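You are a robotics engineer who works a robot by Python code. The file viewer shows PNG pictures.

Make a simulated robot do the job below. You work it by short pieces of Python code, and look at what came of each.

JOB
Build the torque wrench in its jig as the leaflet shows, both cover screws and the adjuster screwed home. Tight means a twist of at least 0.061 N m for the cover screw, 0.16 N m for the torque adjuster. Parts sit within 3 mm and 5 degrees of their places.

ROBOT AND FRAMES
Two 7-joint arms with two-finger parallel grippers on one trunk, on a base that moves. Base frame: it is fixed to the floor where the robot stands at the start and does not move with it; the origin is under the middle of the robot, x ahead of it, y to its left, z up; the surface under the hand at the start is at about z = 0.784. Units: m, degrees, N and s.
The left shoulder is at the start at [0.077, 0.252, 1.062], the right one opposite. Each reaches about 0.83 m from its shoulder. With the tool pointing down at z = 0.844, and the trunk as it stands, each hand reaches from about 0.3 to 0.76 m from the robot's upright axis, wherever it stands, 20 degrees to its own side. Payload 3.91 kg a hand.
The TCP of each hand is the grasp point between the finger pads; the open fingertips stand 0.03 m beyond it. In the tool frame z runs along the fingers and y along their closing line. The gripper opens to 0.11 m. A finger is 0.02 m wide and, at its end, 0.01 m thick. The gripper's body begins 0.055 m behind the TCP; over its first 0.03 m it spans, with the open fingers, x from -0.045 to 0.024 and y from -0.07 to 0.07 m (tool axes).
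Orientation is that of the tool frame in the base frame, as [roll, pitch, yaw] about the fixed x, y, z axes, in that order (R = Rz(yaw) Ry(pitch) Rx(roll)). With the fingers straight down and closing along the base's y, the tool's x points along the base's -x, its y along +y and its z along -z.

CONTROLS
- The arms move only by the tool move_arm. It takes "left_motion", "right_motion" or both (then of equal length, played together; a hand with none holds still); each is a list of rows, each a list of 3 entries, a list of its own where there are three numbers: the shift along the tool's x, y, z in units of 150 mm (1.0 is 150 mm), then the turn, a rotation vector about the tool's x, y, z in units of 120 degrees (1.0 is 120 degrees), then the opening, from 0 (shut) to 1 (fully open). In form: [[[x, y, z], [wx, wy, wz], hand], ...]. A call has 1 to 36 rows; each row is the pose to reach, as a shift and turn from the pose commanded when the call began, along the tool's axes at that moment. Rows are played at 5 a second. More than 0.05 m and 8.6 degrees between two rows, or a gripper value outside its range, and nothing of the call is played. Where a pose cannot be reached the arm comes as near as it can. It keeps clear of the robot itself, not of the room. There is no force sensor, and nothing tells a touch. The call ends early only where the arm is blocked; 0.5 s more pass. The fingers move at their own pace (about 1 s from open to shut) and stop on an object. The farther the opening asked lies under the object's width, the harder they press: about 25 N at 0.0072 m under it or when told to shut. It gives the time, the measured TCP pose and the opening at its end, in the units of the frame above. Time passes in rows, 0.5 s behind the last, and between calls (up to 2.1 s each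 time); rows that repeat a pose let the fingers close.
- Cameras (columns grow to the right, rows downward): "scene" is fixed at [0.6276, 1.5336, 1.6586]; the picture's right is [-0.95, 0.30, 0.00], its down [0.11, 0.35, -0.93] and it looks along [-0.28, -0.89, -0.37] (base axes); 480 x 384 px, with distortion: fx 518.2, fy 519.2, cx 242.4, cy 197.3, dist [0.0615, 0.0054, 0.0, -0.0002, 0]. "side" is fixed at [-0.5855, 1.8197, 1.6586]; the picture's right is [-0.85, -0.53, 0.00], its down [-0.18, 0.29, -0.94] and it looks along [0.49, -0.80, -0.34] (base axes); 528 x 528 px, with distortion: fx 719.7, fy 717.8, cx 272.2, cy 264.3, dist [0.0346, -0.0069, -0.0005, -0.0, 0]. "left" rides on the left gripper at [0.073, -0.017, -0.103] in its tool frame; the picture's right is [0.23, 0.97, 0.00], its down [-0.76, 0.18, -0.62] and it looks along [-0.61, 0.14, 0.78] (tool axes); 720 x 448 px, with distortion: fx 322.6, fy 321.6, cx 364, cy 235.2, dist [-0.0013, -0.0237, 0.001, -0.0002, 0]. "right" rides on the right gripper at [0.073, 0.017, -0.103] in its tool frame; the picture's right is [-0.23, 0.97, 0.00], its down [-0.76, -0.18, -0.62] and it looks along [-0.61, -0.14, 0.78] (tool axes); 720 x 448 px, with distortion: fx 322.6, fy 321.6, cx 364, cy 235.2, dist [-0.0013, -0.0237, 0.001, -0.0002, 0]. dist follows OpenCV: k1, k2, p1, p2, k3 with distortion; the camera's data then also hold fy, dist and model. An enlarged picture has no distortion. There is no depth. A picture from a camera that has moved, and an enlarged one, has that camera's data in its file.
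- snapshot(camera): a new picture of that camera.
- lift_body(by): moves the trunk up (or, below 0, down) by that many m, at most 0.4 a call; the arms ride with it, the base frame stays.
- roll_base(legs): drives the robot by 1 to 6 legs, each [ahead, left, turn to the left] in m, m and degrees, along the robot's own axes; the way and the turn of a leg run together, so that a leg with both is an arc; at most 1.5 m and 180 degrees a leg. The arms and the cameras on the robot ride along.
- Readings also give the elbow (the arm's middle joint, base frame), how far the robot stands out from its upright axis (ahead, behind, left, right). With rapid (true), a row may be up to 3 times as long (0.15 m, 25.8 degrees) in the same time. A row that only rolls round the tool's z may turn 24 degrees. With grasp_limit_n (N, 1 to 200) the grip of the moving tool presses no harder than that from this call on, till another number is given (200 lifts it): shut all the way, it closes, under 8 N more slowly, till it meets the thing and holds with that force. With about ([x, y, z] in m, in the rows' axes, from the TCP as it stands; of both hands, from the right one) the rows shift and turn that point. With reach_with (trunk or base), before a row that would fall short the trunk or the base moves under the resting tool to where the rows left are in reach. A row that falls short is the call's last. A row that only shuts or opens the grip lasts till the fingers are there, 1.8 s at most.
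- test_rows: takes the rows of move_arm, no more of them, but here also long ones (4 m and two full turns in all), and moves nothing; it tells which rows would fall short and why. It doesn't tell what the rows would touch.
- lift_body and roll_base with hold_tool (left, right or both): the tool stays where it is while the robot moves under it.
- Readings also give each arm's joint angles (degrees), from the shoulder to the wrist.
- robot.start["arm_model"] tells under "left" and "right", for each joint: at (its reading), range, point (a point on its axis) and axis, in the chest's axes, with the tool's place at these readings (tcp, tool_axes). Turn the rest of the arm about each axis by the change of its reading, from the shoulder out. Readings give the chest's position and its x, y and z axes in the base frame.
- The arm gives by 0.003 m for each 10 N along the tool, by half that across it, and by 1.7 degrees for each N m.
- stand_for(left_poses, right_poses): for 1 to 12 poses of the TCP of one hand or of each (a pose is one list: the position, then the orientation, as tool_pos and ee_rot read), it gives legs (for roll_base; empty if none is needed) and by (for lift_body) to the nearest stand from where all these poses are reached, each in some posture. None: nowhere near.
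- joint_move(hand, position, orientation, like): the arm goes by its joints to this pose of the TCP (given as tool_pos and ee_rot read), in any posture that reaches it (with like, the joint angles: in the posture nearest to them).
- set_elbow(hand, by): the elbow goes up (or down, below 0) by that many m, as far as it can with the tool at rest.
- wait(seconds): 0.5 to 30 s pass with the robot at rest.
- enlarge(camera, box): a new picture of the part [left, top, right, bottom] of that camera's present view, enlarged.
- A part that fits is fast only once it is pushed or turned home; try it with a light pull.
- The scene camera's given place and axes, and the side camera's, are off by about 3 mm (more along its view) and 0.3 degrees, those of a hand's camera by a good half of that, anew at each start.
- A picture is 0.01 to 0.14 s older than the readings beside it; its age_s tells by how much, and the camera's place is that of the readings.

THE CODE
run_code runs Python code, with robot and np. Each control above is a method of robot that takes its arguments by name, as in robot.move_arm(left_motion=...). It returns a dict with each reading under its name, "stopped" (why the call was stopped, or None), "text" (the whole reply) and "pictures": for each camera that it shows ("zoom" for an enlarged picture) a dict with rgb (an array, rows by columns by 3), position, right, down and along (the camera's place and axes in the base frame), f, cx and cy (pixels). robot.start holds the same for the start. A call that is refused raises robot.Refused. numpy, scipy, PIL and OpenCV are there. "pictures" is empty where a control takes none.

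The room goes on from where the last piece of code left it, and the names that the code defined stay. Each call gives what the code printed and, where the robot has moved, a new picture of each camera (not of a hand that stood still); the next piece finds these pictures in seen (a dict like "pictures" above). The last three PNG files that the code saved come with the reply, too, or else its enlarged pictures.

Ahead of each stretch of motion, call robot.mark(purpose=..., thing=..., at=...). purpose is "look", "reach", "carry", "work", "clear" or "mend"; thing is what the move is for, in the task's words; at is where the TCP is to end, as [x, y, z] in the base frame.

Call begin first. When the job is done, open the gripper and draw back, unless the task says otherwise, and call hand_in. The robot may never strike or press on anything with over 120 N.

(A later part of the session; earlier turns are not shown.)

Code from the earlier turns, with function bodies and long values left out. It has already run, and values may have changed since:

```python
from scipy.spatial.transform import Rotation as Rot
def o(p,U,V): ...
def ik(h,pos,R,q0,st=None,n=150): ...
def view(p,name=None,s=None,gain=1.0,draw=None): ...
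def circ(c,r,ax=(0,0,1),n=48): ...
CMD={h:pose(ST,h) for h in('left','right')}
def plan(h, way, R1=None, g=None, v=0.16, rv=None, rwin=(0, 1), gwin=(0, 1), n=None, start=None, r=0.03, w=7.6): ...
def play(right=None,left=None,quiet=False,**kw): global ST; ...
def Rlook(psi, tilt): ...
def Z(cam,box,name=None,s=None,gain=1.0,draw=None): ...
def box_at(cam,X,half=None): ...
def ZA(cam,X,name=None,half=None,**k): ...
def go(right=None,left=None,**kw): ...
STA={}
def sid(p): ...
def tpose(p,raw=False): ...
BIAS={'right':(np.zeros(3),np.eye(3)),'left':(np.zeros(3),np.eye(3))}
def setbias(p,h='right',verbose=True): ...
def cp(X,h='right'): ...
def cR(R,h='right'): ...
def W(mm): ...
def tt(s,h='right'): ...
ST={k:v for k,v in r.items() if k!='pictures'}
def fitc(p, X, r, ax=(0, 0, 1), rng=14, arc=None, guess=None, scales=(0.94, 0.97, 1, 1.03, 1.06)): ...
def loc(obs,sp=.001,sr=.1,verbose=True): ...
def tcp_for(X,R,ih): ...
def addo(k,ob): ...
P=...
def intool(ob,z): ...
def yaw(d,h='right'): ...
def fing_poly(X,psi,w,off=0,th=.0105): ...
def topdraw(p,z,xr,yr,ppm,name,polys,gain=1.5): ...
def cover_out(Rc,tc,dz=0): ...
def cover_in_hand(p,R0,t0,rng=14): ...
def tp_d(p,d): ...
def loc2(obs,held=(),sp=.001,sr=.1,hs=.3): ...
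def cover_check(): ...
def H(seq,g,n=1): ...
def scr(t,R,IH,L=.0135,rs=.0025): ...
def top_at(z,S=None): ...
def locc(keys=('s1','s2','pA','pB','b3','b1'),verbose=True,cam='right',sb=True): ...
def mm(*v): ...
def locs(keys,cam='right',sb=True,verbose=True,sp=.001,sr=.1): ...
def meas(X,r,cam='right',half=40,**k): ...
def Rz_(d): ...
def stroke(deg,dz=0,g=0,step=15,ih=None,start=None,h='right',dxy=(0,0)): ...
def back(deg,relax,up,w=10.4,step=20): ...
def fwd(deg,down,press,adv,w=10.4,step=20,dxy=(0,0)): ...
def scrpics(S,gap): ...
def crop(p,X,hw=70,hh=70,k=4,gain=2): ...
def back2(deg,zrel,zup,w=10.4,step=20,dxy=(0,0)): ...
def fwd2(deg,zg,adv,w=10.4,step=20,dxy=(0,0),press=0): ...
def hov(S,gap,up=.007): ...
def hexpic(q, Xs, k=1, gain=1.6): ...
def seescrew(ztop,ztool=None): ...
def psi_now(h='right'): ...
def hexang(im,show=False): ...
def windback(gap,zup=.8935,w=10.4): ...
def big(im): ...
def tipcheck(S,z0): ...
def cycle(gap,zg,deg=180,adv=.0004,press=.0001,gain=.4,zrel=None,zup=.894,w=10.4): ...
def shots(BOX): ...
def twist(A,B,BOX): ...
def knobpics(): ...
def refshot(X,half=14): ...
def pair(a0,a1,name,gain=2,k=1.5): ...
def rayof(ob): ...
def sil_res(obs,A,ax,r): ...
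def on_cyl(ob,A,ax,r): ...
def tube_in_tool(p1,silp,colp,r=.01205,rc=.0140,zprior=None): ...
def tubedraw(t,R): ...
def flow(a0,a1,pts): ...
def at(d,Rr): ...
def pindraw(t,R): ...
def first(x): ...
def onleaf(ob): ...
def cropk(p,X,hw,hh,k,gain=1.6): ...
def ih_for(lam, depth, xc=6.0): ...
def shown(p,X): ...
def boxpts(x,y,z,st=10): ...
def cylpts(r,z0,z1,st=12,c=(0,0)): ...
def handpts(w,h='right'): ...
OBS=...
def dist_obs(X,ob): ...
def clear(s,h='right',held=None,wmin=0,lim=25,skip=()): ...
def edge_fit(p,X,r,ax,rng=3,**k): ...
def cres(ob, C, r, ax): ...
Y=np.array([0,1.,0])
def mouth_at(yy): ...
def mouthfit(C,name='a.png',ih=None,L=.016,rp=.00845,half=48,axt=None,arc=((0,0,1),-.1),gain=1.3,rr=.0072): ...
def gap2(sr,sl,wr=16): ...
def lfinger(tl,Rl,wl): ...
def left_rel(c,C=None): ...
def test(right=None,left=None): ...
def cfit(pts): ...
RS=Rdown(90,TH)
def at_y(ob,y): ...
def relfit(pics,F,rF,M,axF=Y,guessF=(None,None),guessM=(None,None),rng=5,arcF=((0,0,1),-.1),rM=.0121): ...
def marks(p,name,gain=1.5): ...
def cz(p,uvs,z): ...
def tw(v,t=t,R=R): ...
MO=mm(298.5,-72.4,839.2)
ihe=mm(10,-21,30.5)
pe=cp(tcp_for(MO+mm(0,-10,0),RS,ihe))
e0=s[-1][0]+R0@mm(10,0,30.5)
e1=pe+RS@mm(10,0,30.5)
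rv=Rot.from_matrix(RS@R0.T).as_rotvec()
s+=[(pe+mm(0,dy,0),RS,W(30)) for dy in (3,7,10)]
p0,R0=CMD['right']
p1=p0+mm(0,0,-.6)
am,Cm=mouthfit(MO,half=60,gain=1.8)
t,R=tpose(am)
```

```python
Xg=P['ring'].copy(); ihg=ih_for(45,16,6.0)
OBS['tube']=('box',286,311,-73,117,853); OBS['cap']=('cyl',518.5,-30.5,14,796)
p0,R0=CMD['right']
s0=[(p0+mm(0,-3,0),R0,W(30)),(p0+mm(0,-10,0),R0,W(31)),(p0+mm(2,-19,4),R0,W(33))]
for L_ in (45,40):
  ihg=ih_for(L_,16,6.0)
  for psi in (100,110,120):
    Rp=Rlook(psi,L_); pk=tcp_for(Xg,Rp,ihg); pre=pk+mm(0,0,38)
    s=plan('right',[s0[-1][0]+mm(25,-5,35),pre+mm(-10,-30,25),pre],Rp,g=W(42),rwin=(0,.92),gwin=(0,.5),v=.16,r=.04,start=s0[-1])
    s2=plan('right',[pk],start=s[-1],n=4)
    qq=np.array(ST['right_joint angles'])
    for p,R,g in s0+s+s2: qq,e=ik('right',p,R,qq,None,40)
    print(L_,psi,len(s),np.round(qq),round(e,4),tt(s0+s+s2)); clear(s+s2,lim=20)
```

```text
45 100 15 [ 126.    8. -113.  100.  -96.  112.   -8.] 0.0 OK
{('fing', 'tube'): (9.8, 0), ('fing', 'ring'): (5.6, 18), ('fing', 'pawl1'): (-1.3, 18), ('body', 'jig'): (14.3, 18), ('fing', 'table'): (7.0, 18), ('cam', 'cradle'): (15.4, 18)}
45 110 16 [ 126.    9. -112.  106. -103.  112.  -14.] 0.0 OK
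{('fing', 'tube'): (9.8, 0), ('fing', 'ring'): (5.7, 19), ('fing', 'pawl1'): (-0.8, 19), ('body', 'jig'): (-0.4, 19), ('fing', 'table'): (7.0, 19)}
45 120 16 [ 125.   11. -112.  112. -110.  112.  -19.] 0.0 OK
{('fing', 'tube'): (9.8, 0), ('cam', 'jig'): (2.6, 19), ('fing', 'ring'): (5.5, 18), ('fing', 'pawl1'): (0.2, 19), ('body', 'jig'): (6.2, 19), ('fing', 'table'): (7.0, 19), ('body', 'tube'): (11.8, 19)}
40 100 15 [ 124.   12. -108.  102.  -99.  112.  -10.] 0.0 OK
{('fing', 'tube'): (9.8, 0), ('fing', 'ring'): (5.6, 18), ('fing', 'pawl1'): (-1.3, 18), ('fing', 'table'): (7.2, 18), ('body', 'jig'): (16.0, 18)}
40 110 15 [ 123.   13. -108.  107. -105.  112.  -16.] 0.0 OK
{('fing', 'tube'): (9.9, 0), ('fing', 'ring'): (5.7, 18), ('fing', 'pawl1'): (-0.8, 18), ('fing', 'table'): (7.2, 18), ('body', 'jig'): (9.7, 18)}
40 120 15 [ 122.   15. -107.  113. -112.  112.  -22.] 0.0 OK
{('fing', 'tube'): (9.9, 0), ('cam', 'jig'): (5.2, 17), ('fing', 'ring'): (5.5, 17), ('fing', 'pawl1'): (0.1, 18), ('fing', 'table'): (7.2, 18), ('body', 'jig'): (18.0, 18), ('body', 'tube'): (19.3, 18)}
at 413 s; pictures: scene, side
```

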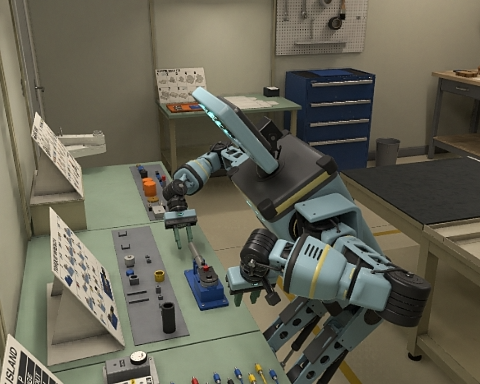

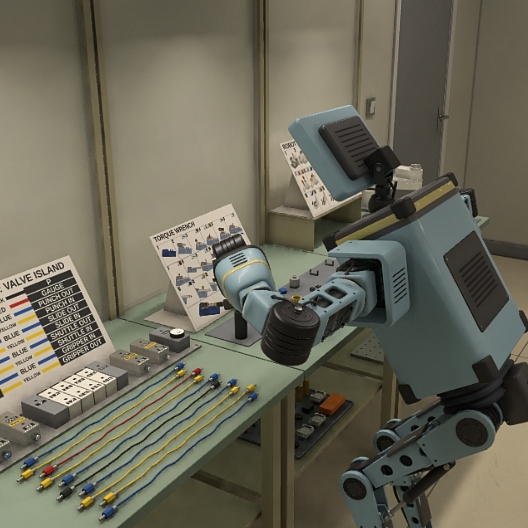

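```python
del OBS['pawl1']
ihg=ih_for(45,15,5.0); Rp=Rlook(97,45); pk=tcp_for(Xg,Rp,ihg); pre=pk+mm(0,4,36)
robot.mark(purpose='clear',thing='puck',at=[float(v) for v in s0[-1][0]])
r=go(s0)
a=ZA('right',MO+mm(0,0,0),'a.png',half=45,gain=2)
s=plan('right',[s0[-1][0]+mm(25,-5,38),pre+mm(-10,-30,25),pre],Rp,g=W(42),rwin=(0,.92),gwin=(0,.5),v=.16,r=.04)
s2=plan('right',[pk],start=s[-1],n=4); clear(s+s2,lim=22); print(tt(s+s2))
robot.mark(purpose='reach',thing='scale ring',at=[float(v) for v in pk])
r=go(s)
b=ZA('right',Xg-mm(0,0,10),'b.png',half=55,gain=1.4,draw=[circ(Xg,.01525),circ(Xg-mm(0,0,26),.01525)])
t,R=tpose(b); w=ST['right_gripper_width']*1000
def tw(v,t=t,R=R): return t+R@np.array(v,float)/1000
c=ZA('scene',Xg+mm(0,0,5),'c.png',half=16,gain=1.5,draw=[circ(Xg,.01525)]+[np.array([tw((-9.5,sg*(w/2+1),30.5)),tw((9.5,sg*(w/2+1),30.5))]) for sg in (1,-1)])
```

```text
right t 413.8 pos [ 322.3 -111.6  856.2] err [ 0.2  -1.16 -0.7 ] roterr [-0.    0.14  0.14] w 33.5 q [ 87  91 -69 129 -57  54 -68] stopped None
{('fing', 'tube'): (9.8, 0), ('fing', 'ring'): (5.5, 18), ('body', 'jig'): (18.6, 18), ('fing', 'table'): (7.3, 18), ('cam', 'cradle'): (15.7, 18)}
OK
right t 417.2 pos [427.   57.5 856.6] err [-0.5 -0.7  0.7] roterr [-0.18 -0.16  0.04] w 42.1 q [ 133    6 -115   99  -88  110   -8] stopped None
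at 417 s; pictures: scene, right, side, a.png, b.png, c.png
```

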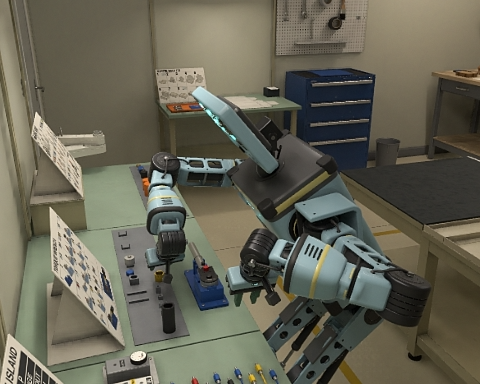

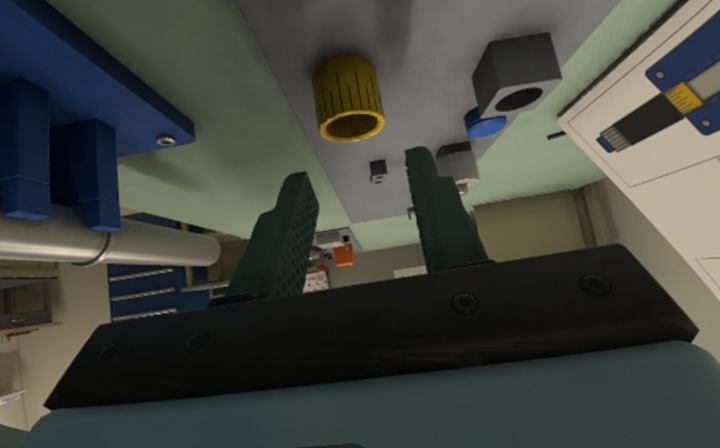

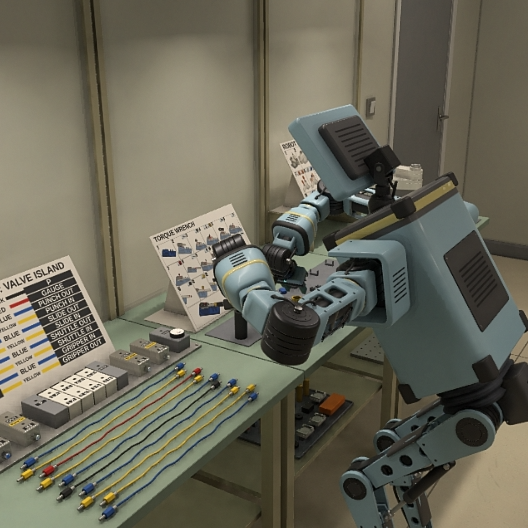

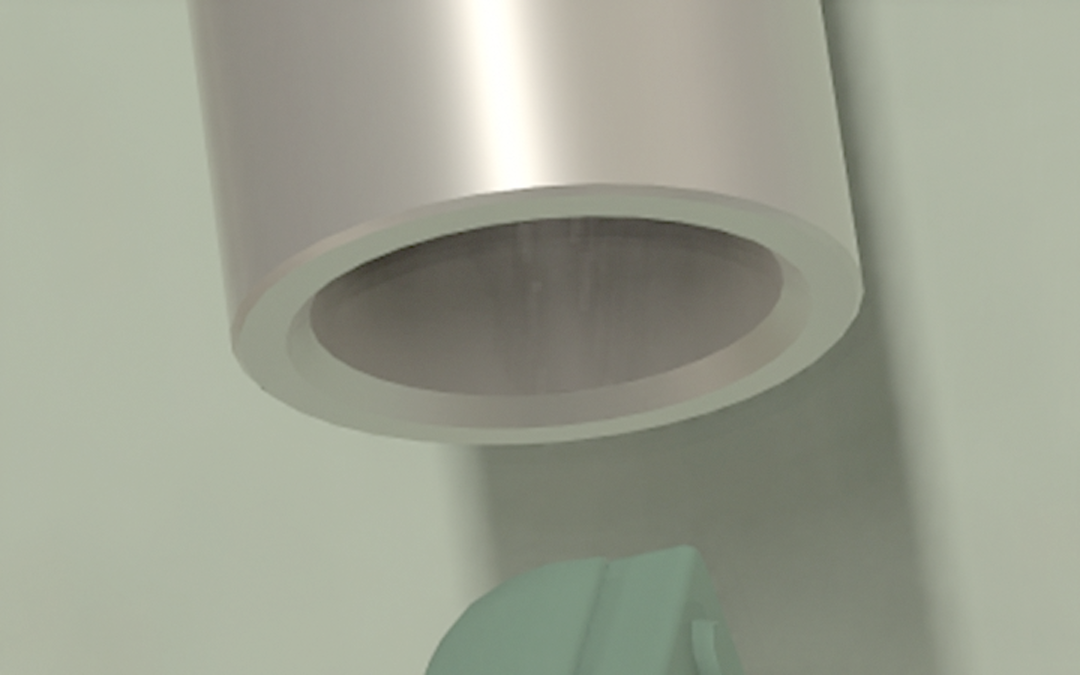

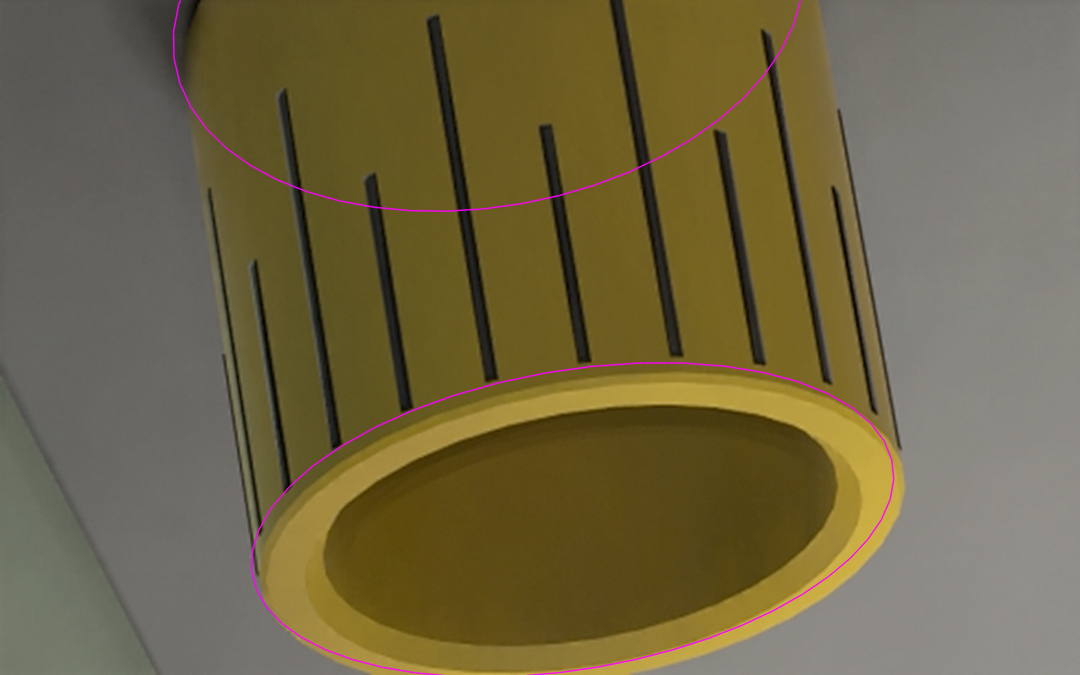

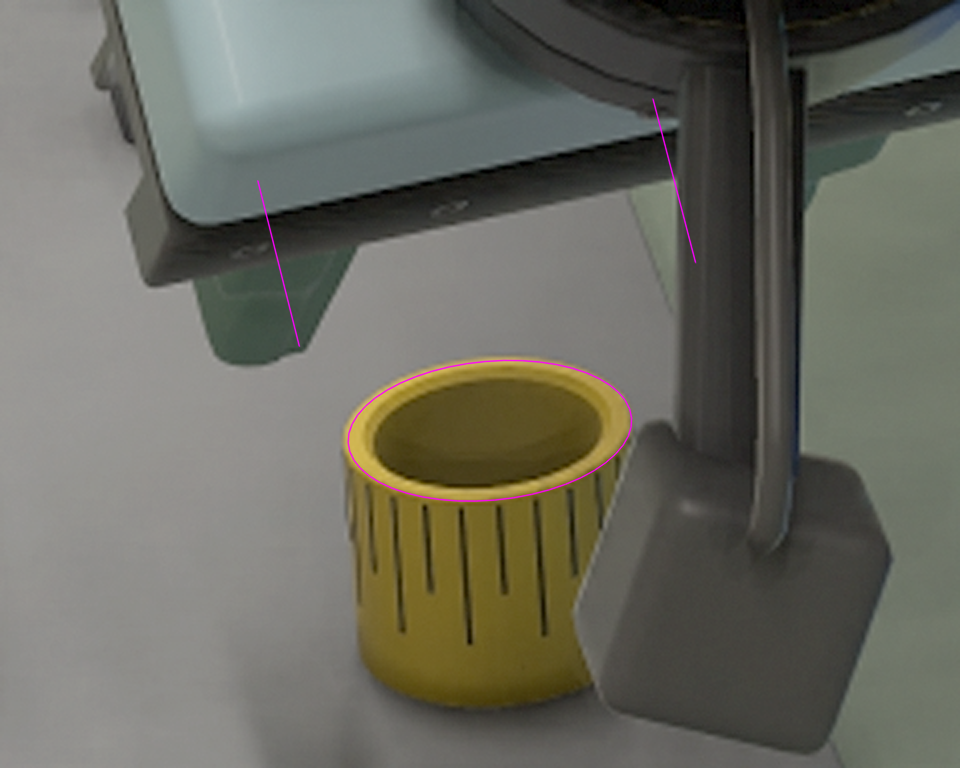

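```python
zt=.8098
print('outer',cz(b,((258,580),(400,418),(660,370),(904,485),(800,618),(330,655)),zt),'ch',cz(b,((306,570),(861,490),(560,666),(660,405)),zt),'bore',cz(b,((324,560),(837,480),(530,645),(660,405)),zt-.001))
c0=cz(b,((306,570),(861,490),(560,666),(660,405)),zt)[0]
Xg2=np.r_[c0/1000,zt]; setbias(b)
Xg2=mm(429.95,36.0,809.8)
pk=tcp_for(Xg2,Rp,ihg)
r=go(H(plan('right',[cp(pk)+mm(0,0,18),cp(pk)],cR(Rp),g=W(37),n=6,r=.01),W(37),1))
b=ZA('right',Xg-mm(0,0,10),'b.png',half=70,gain=1.4,draw=[circ(Xg2,.0154),circ(Xg2-mm(0,0,26),.0154)])
```

```text
outer (array([430.1756,  35.2484]), np.float64(15.692067824598738)) ch (array([430.0952,  34.7872]), np.float64(13.200969984580135)) bore (array([430.0538,  34.1681]), np.float64(12.146359625683031))
true [426.91  57.18 856.72] bias [-0.59 -1.01  0.82] [-0.06 -0.07 -0.05]
right t 418.9 pos [429.8  53.9 820.5] err [ 1.45 -1.01  1.42] roterr [-0.06 -0.07 -0.15] w 37.4 q [ 134    3 -122   98  -87  103   -7] stopped None
at 419 s; pictures: scene, right, side, b.png
```

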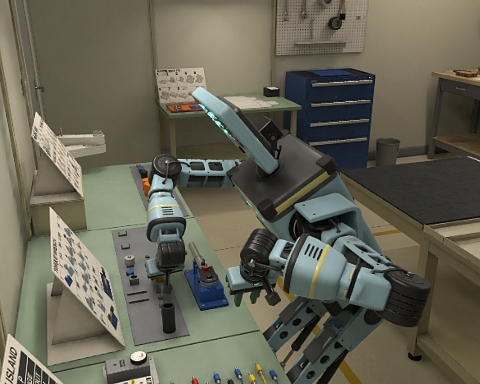

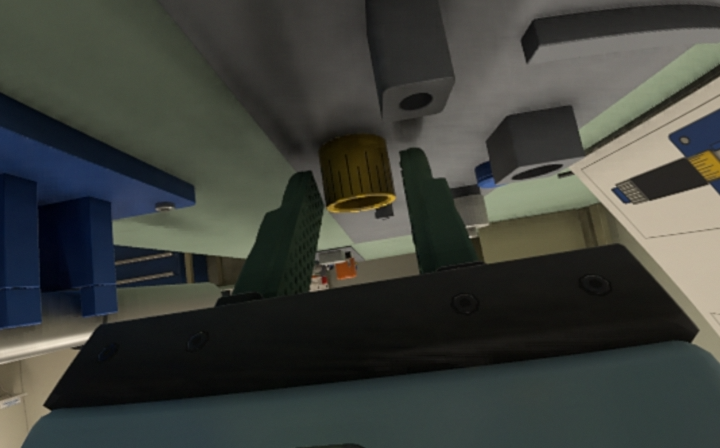

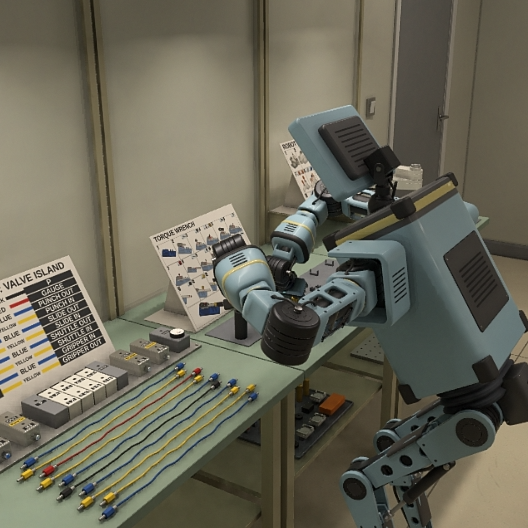

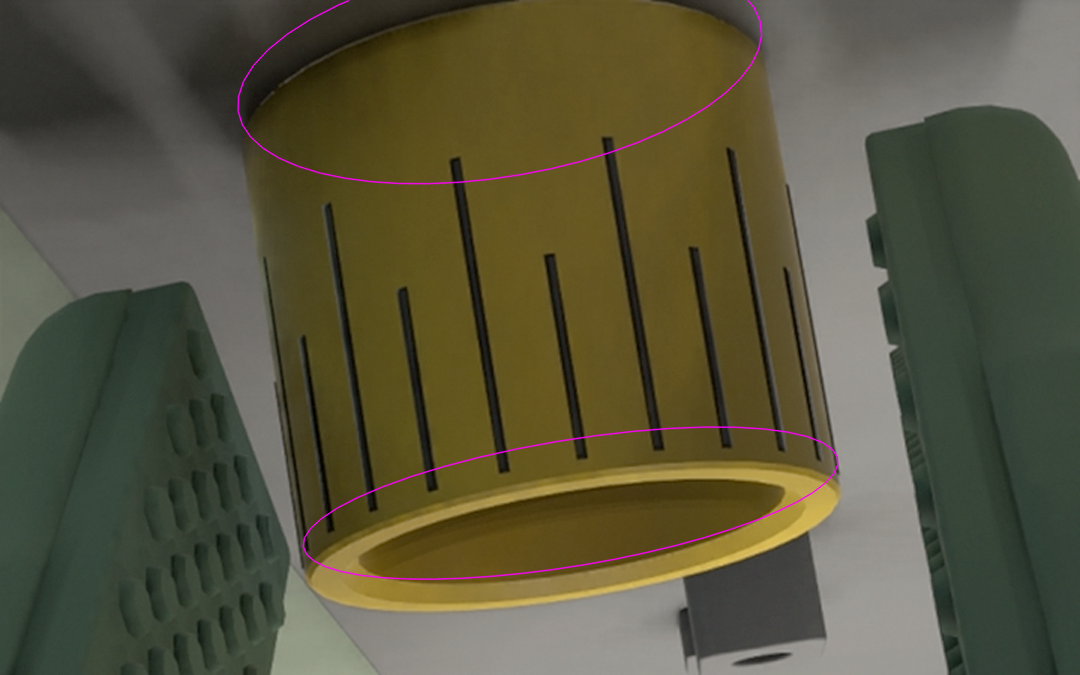

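```python
p0,R0=CMD['right']
r=play([(p0,R0,0),(p0,R0,0)],grasp_limit_n=200)
q=locs(['b3','pinst','gstand'])
boxG=box_at('right',Xg-mm(0,0,13),72)
b=Z('right',boxG,'b.png',gain=1.4,draw=[circ(Xg2,.0154),circ(Xg2-mm(0,0,26),.0154)])
```

```text
right t 419.7 pos [429.8  53.9 820.6] err [ 1.45 -1.01  1.52] roterr [-0.06 -0.07 -0.15] w 29.9 q [ 134    3 -122   98  -87  103   -7] stopped None
raw {'b3': [-1.26, -2.94], 'pinst': [-0.2, 0.5], 'gstand': [-2.42, 3.58]}
loc [-0.24  0.97  0.49] [ 0.233 -0.543  0.027] res px [-0.2 -0.4 -0.1  0.2  0.3 -0.1]
fit {'b3': [-0.05, -0.08], 'pinst': [0.0, 0.01], 'gstand': [-0.01, -0.0]}
true [428.11  55.28 821.95] bias [-0.23  0.37  2.87] [ 0.18 -0.66 -0.18]
at 420 s; pictures: scene, right, side, b.png
```

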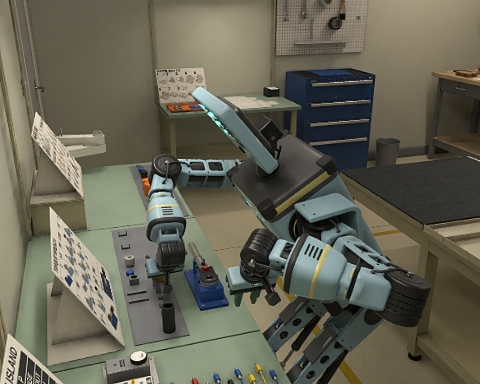

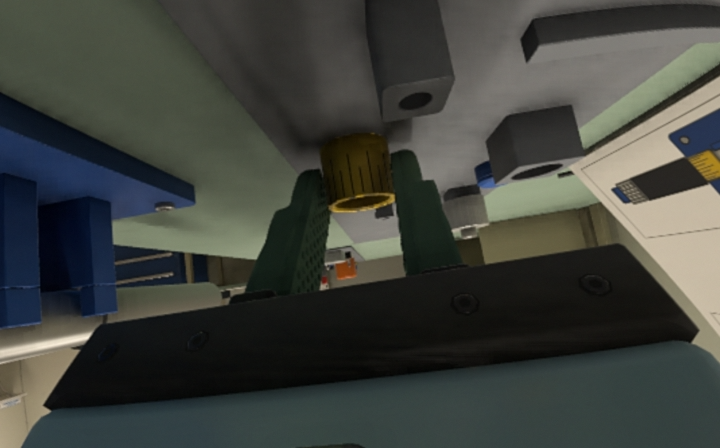

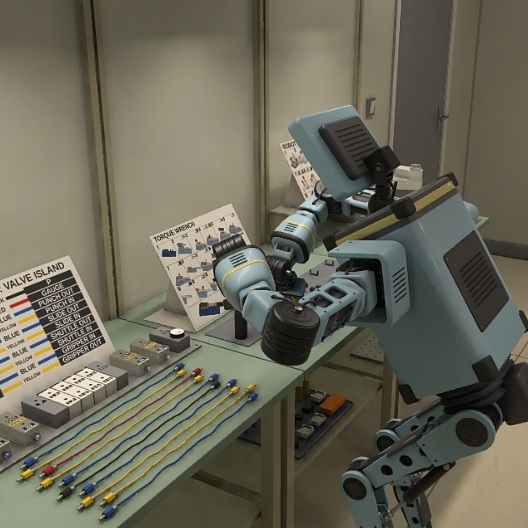

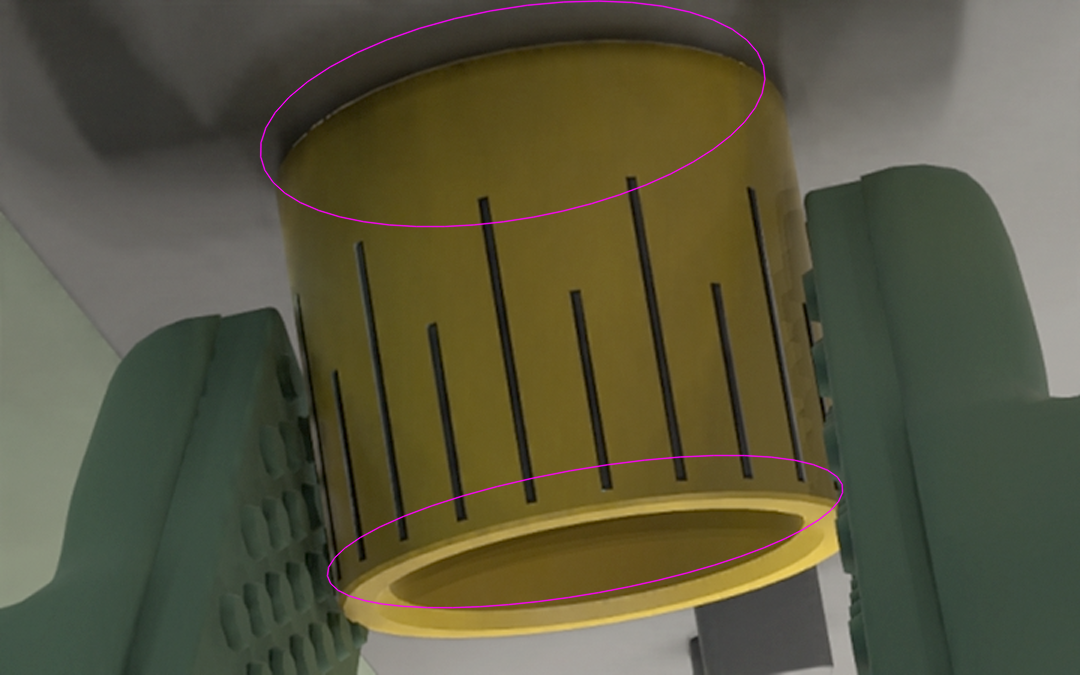

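```python
STA.pop(sid(q),None)
ob=fitc(b,Xg2,.0133,rng=6,guess=(590,566),scales=(1,)); print(b['lastfit'],(np.array(ob[1:])+.5)*1.5-.5)
oo,d=rayof(ob); Xt=oo+d*((Xg2-oo)@d); t,R=tpose(b)
print(Xt*1000,np.array(sil_res([o(b,285,250),o(b,800,170)],Xt,np.array([0,0,1.]),0))*1000)
ihg=(Xt-t)@R; AXG=np.array([0,0,-1.])@R; LG=.026; print(ihg*1000,AXG)
view(b,'b.png',gain=1.4,draw=[circ(Xt,.0133),circ(Xt-mm(0,0,.4),.0154),circ(Xt-mm(0,0,25.6),.0154)])
BIAS['right']=(mm(-.8,-.8,.3),np.eye(3)); MO=mm(298.5,-72.4,839.2)
pre=cp(tcp_for(MO+mm(0,-26-12,0),RS,ihg))
del OBS['ring']
p0,R0=CMD['right']
s=plan('right',[p0+mm(0,-5,50),mm(385,-110,895),pre+mm(14,-22,14),pre],RS,rwin=(.08,.85),v=.15,r=.035)
heldG=cylpts(15.5,0,26,7)@Rot.from_euler('y',45,degrees=True).as_matrix().T+ihg*1000
clear(s,held=heldG,wmin=30); print(len(s),tt(s))
```

```text
(4.87, 13.3, array([11.2, 23.7])) [600.5 576.5]
[430.5838  35.5141 811.9646] [15.4447 15.6422]
[-6.6618 -0.0338 20.109 ] [ 0.7071 -0.0007  0.7071]
{('fing', 'table'): (11.2, 0), ('body', 'jig'): (19.5, 0), ('cam', 'cradle'): (19.8, 0), ('held', 'table'): (4.3, 0), ('held', 'tube'): (10.6, 17), ('fing', 'tube'): (17.6, 17)}
18 OK
at 420 s; pictures: scene, side, b.png
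```

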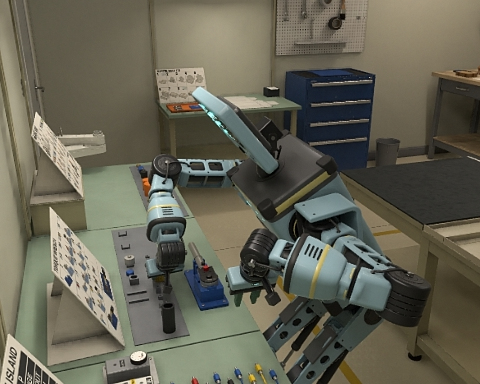

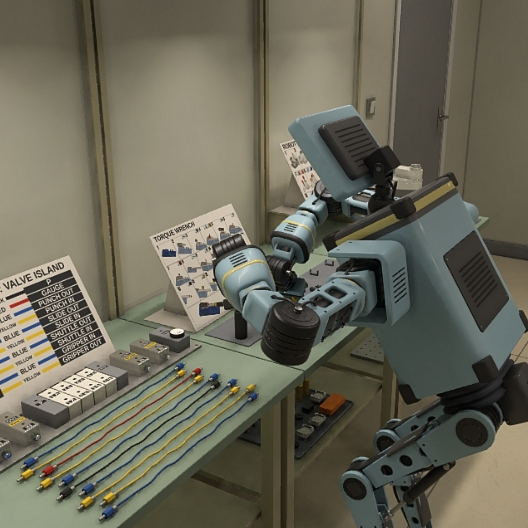

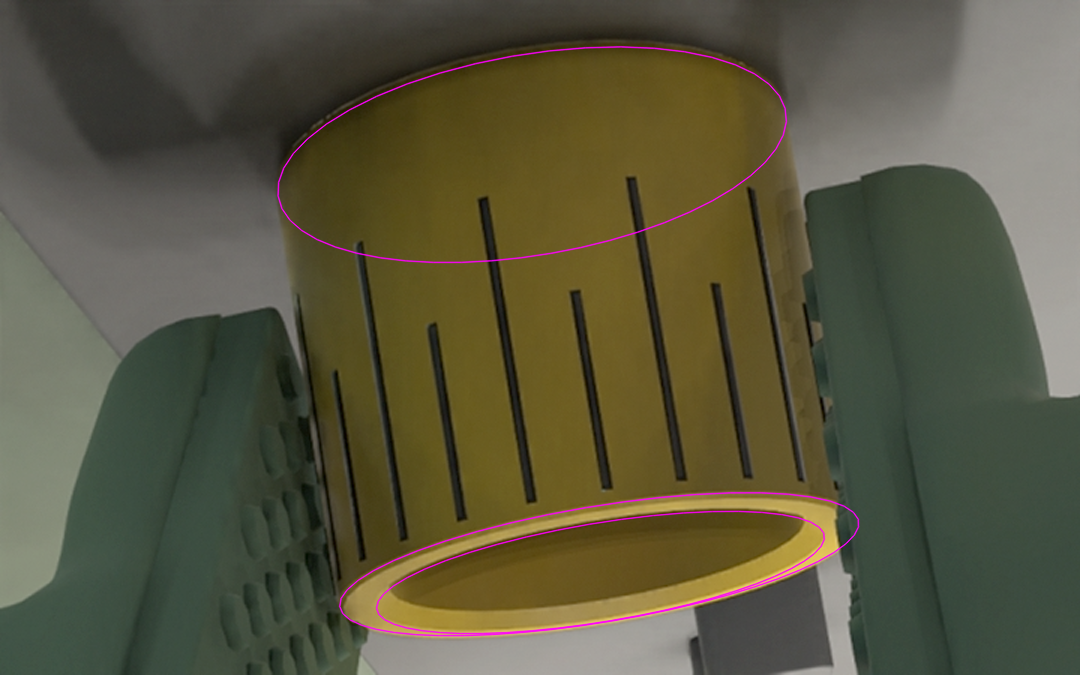

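```python
ihg=ihg+AXG*.0002
robot.mark(purpose='carry',thing='scale ring',at=[float(v) for v in pre+mm(0,118,0)])
r=play(s)
q=locs(['b3','b4'])
t,R=tpose(q); X=t+R@ihg; ax=R@AXG; F=X+ax*(LG-.0004); print('rear',X*1000,'front',F*1000,ax)
a=Z('right',[290,70,420,220],'a.png',gain=1.4,draw=[circ(X+ax*.0004,.0155,ax),circ(F,.0155,ax),circ(MO+mm(0,.4,0),.0121,Y)])
c=ZA('scene',MO+mm(0,-20,0),'c.png',half=12,gain=1.5,draw=[circ(X+ax*.0004,.0155,ax),circ(F,.0155,ax),circ(MO+mm(0,.4,0),.0121,Y)])
```

```text
right t 423.7 pos [ 300.2 -119.2  858.1] err [ 0.87 -0.09  0.27] roterr [-0.1   0.07  0.17] w 29.9 q [ 126   96 -108  132  -58   57  -69] stopped None
raw {'b3': [1.02, -0.03], 'b4': [1.06, 0.05]}
loc [-0.93 -0.11  0.1 ] [ 0.001 -0.009  0.043] res px [-0.  -0.1 -0.   0.2]
fit {'b3': [0.0, -0.01], 'b4': [0.0, 0.01]}
true [ 299.87 -119.23  858.07] bias [ 0.54 -0.13  0.24] [-0.05  0.11  0.14]
rear [ 299.7766 -109.542   839.1302] front [299.6959 -83.9421 839.1074] [-0.0032  1.     -0.0009]
at 424 s; pictures: scene, right, side, a.png, c.png
```

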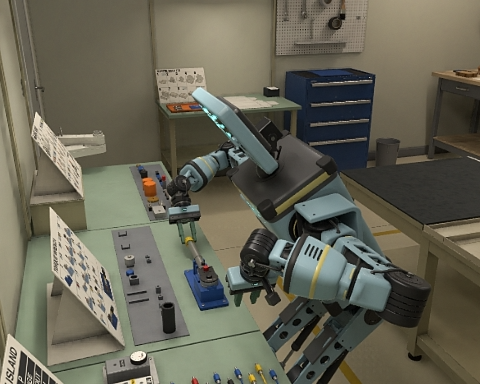

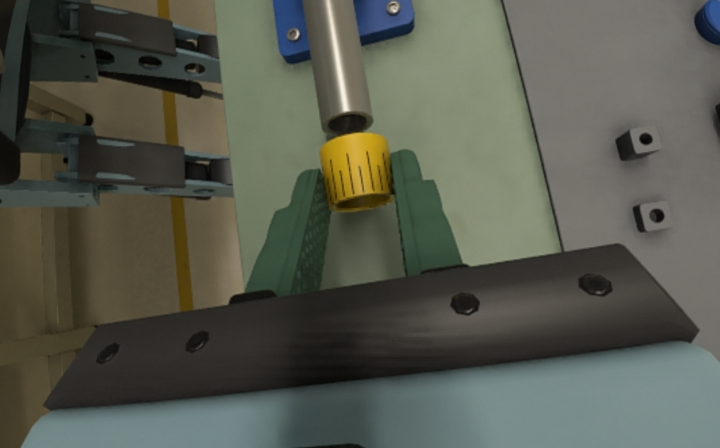

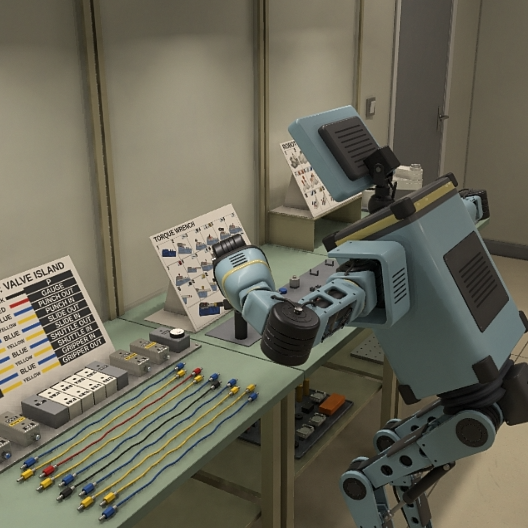

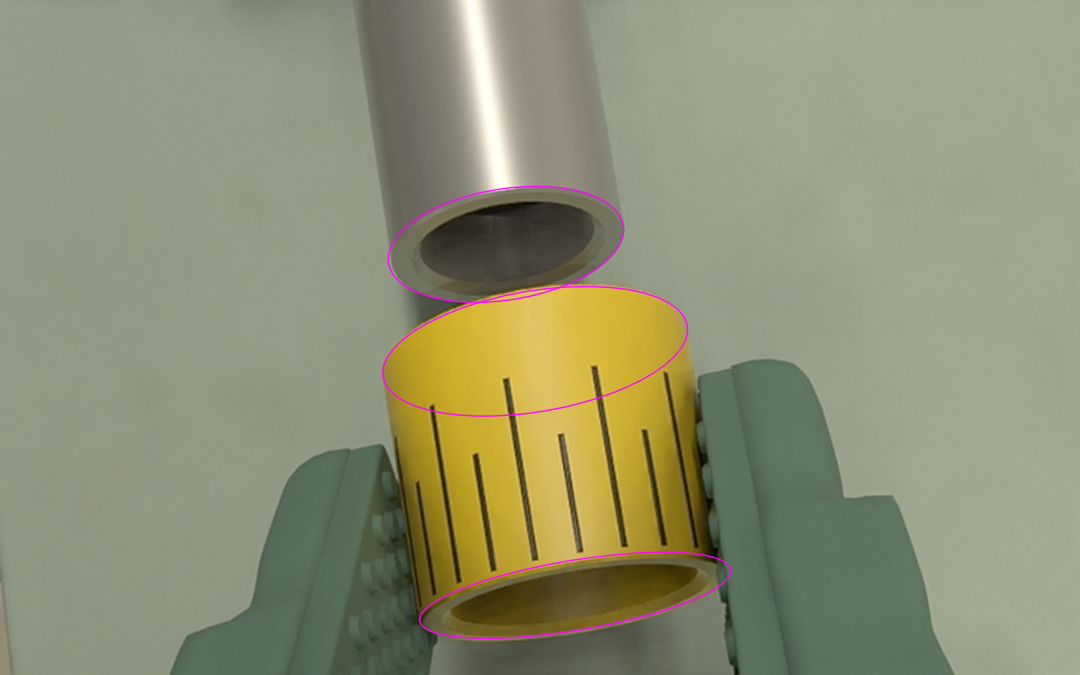

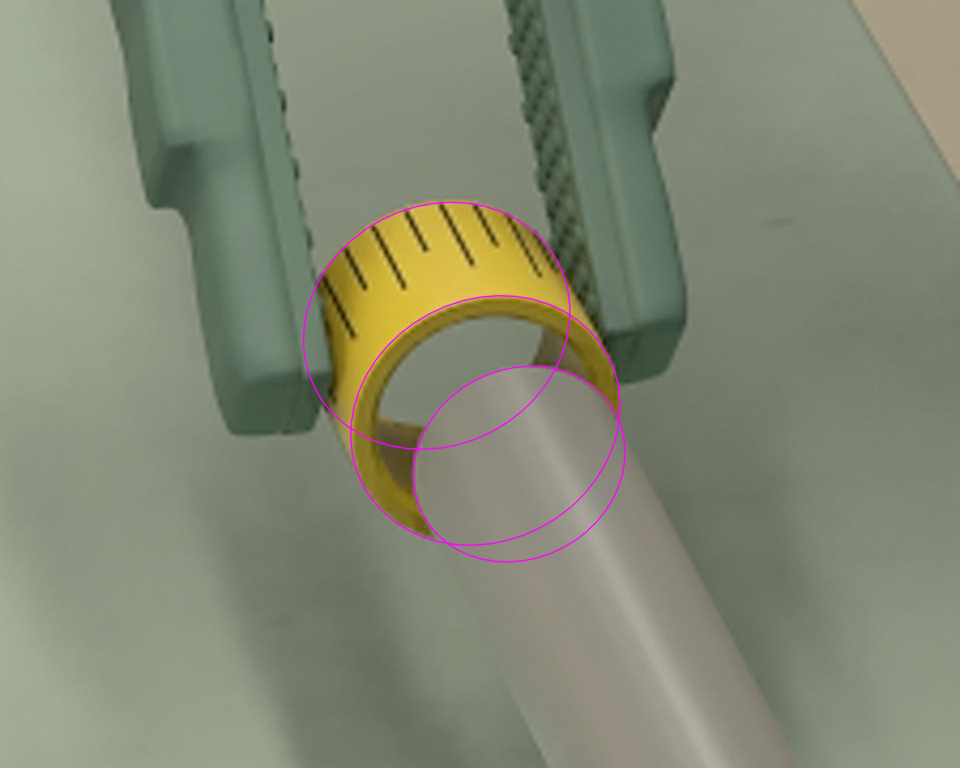

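```python
p0,R0=CMD['right']; p1=p0+mm(-1.1,0,.1)
full=[(p1+mm(.5*dy/118,dy,.5*dy/118),R0,0) for dy in np.linspace(4,124,16)]
print(tt(full))
r=go([(p1+mm(0,dy,0),R0,0) for dy in (3,7.5,11,14.5,18,21)])
q=locs(['b3','b4'])
t,R=tpose(q); X=t+R@ihg; ax=R@AXG; F=X+ax*(LG-.0004); print('rear',X*1000,'front',F*1000,ax)
a=Z('right',[290,70,420,220],'a.png',gain=1.4,draw=[circ(X+ax*.0004,.0155,ax),circ(F,.0155,ax),circ(MO+mm(0,.4,0),.0121,Y)])
c=ZA('scene',MO+mm(0,-5,0),'c.png',half=12,gain=1.5)
```

```text
OK
right t 425.1 pos [298.8 -97.4 858.1] err [0.57 0.71 0.17] roterr [-0.1   0.07  0.07] w 29.9 q [ 125   94 -108  135  -60   54  -64] stopped None
raw {'b3': [0.25, -0.74], 'b4': [0.06, -0.74]}
loc [-0.19  1.08 -0.46] [0.001 0.002 0.001] res px [-0.2  0.   0.2 -0.1]
fit {'b3': [0.02, -0.0], 'b4': [-0.02, -0.0]}
true [297.61 -99.23 858.55] bias [-0.63 -1.13  0.63] [-0.1  -0.    0.02]
rear [297.5712 -89.5589 839.6081] front [297.5445 -63.959  839.563 ] [-0.001   1.     -0.0018]
at 425 s; pictures: scene, right, side, a.png, c.png
```

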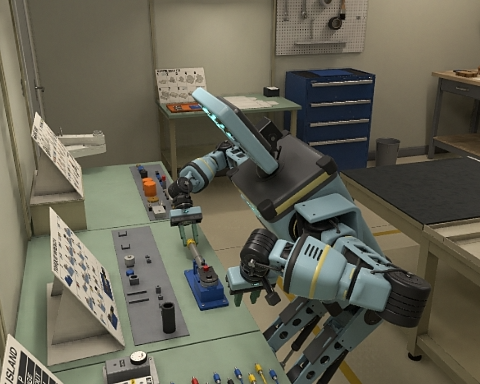

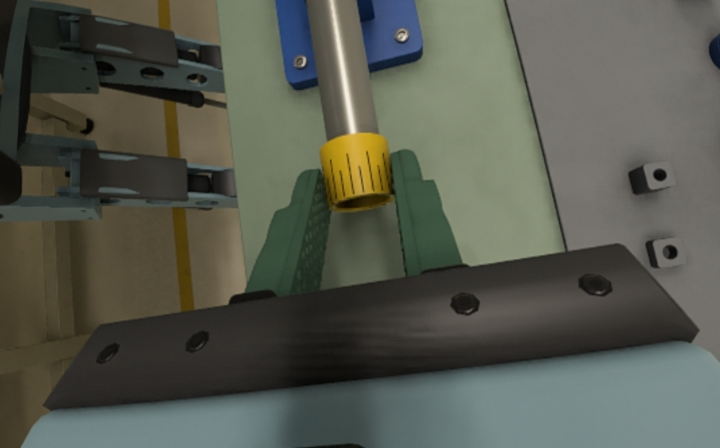

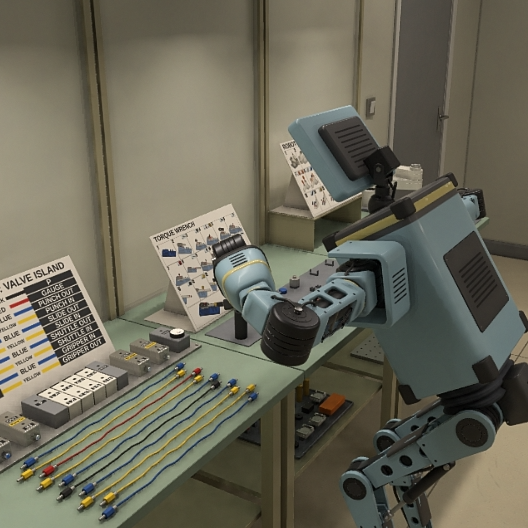

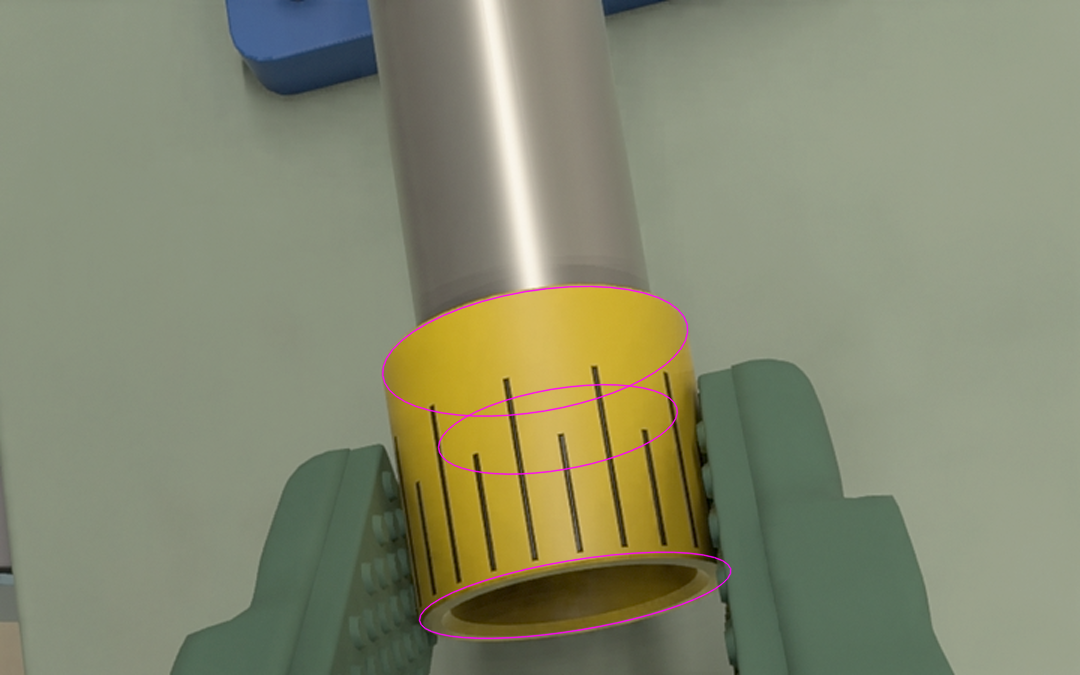

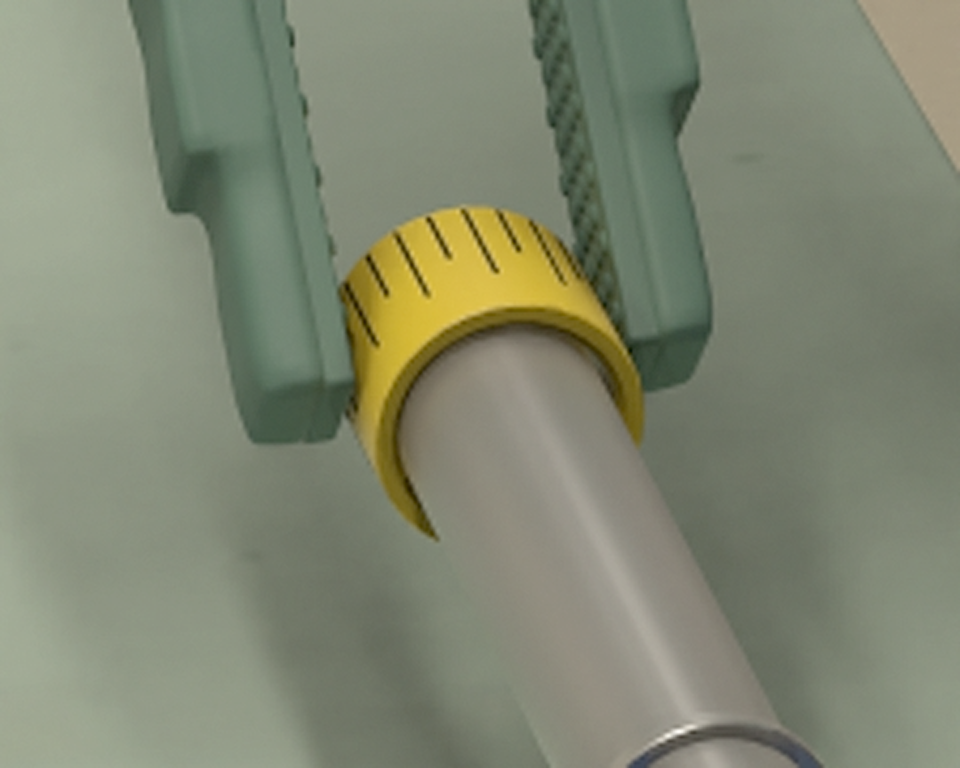

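```python
p0,R0=CMD['right']
s=plan('right',[p0+mm(.8,15,0),p0+mm(1.2,89.5,.1)],v=.06,r=.003)
print(len(s)); r=go(s)
CO=mm(299,34,839.7)
a=ZA('right',CO+mm(0,-8,0),'a.png',half=75,gain=1.4)
q=locs(['b3','b4'])
t,R=tpose(q); X=t+R@ihg; ax=R@AXG; F=X+ax*LG; print('rear',X*1000,'front',F*1000,ax)
c=ZA('scene',CO+mm(0,-10,0),'c.png',half=12,gain=1.5)
d=Z('right',[0,0,720,448],'b.png',gain=1.2)
```

```text
10
right t 427.4 pos [299.  -10.  858.8] err [-0.43 -1.39  0.77] roterr [-0.1   0.07  0.07] w 29.9 q [ 126   78 -111  141  -74   41  -41] stopped None
raw {'b3': [0.99, 0.08], 'b4': [-0.07, -0.88]}
loc [-1.03  1.21 -2.88] [ 0.003  0.051 -0.672] res px [-0.1  1.1  0.1 -1.2]
fit {'b3': [0.02, 0.07], 'b4': [-0.02, -0.08]}
true [298.98  -9.96 857.3 ] bias [-0.45 -1.35 -0.73] [ 0.03  0.11 -0.55]
rear [299.0053  -0.242  838.3723] front [299.2351  25.757  838.3868] [0.0088 1.     0.0006]
at 427 s; pictures: scene, right, side, a.png, c.png, b.png
```

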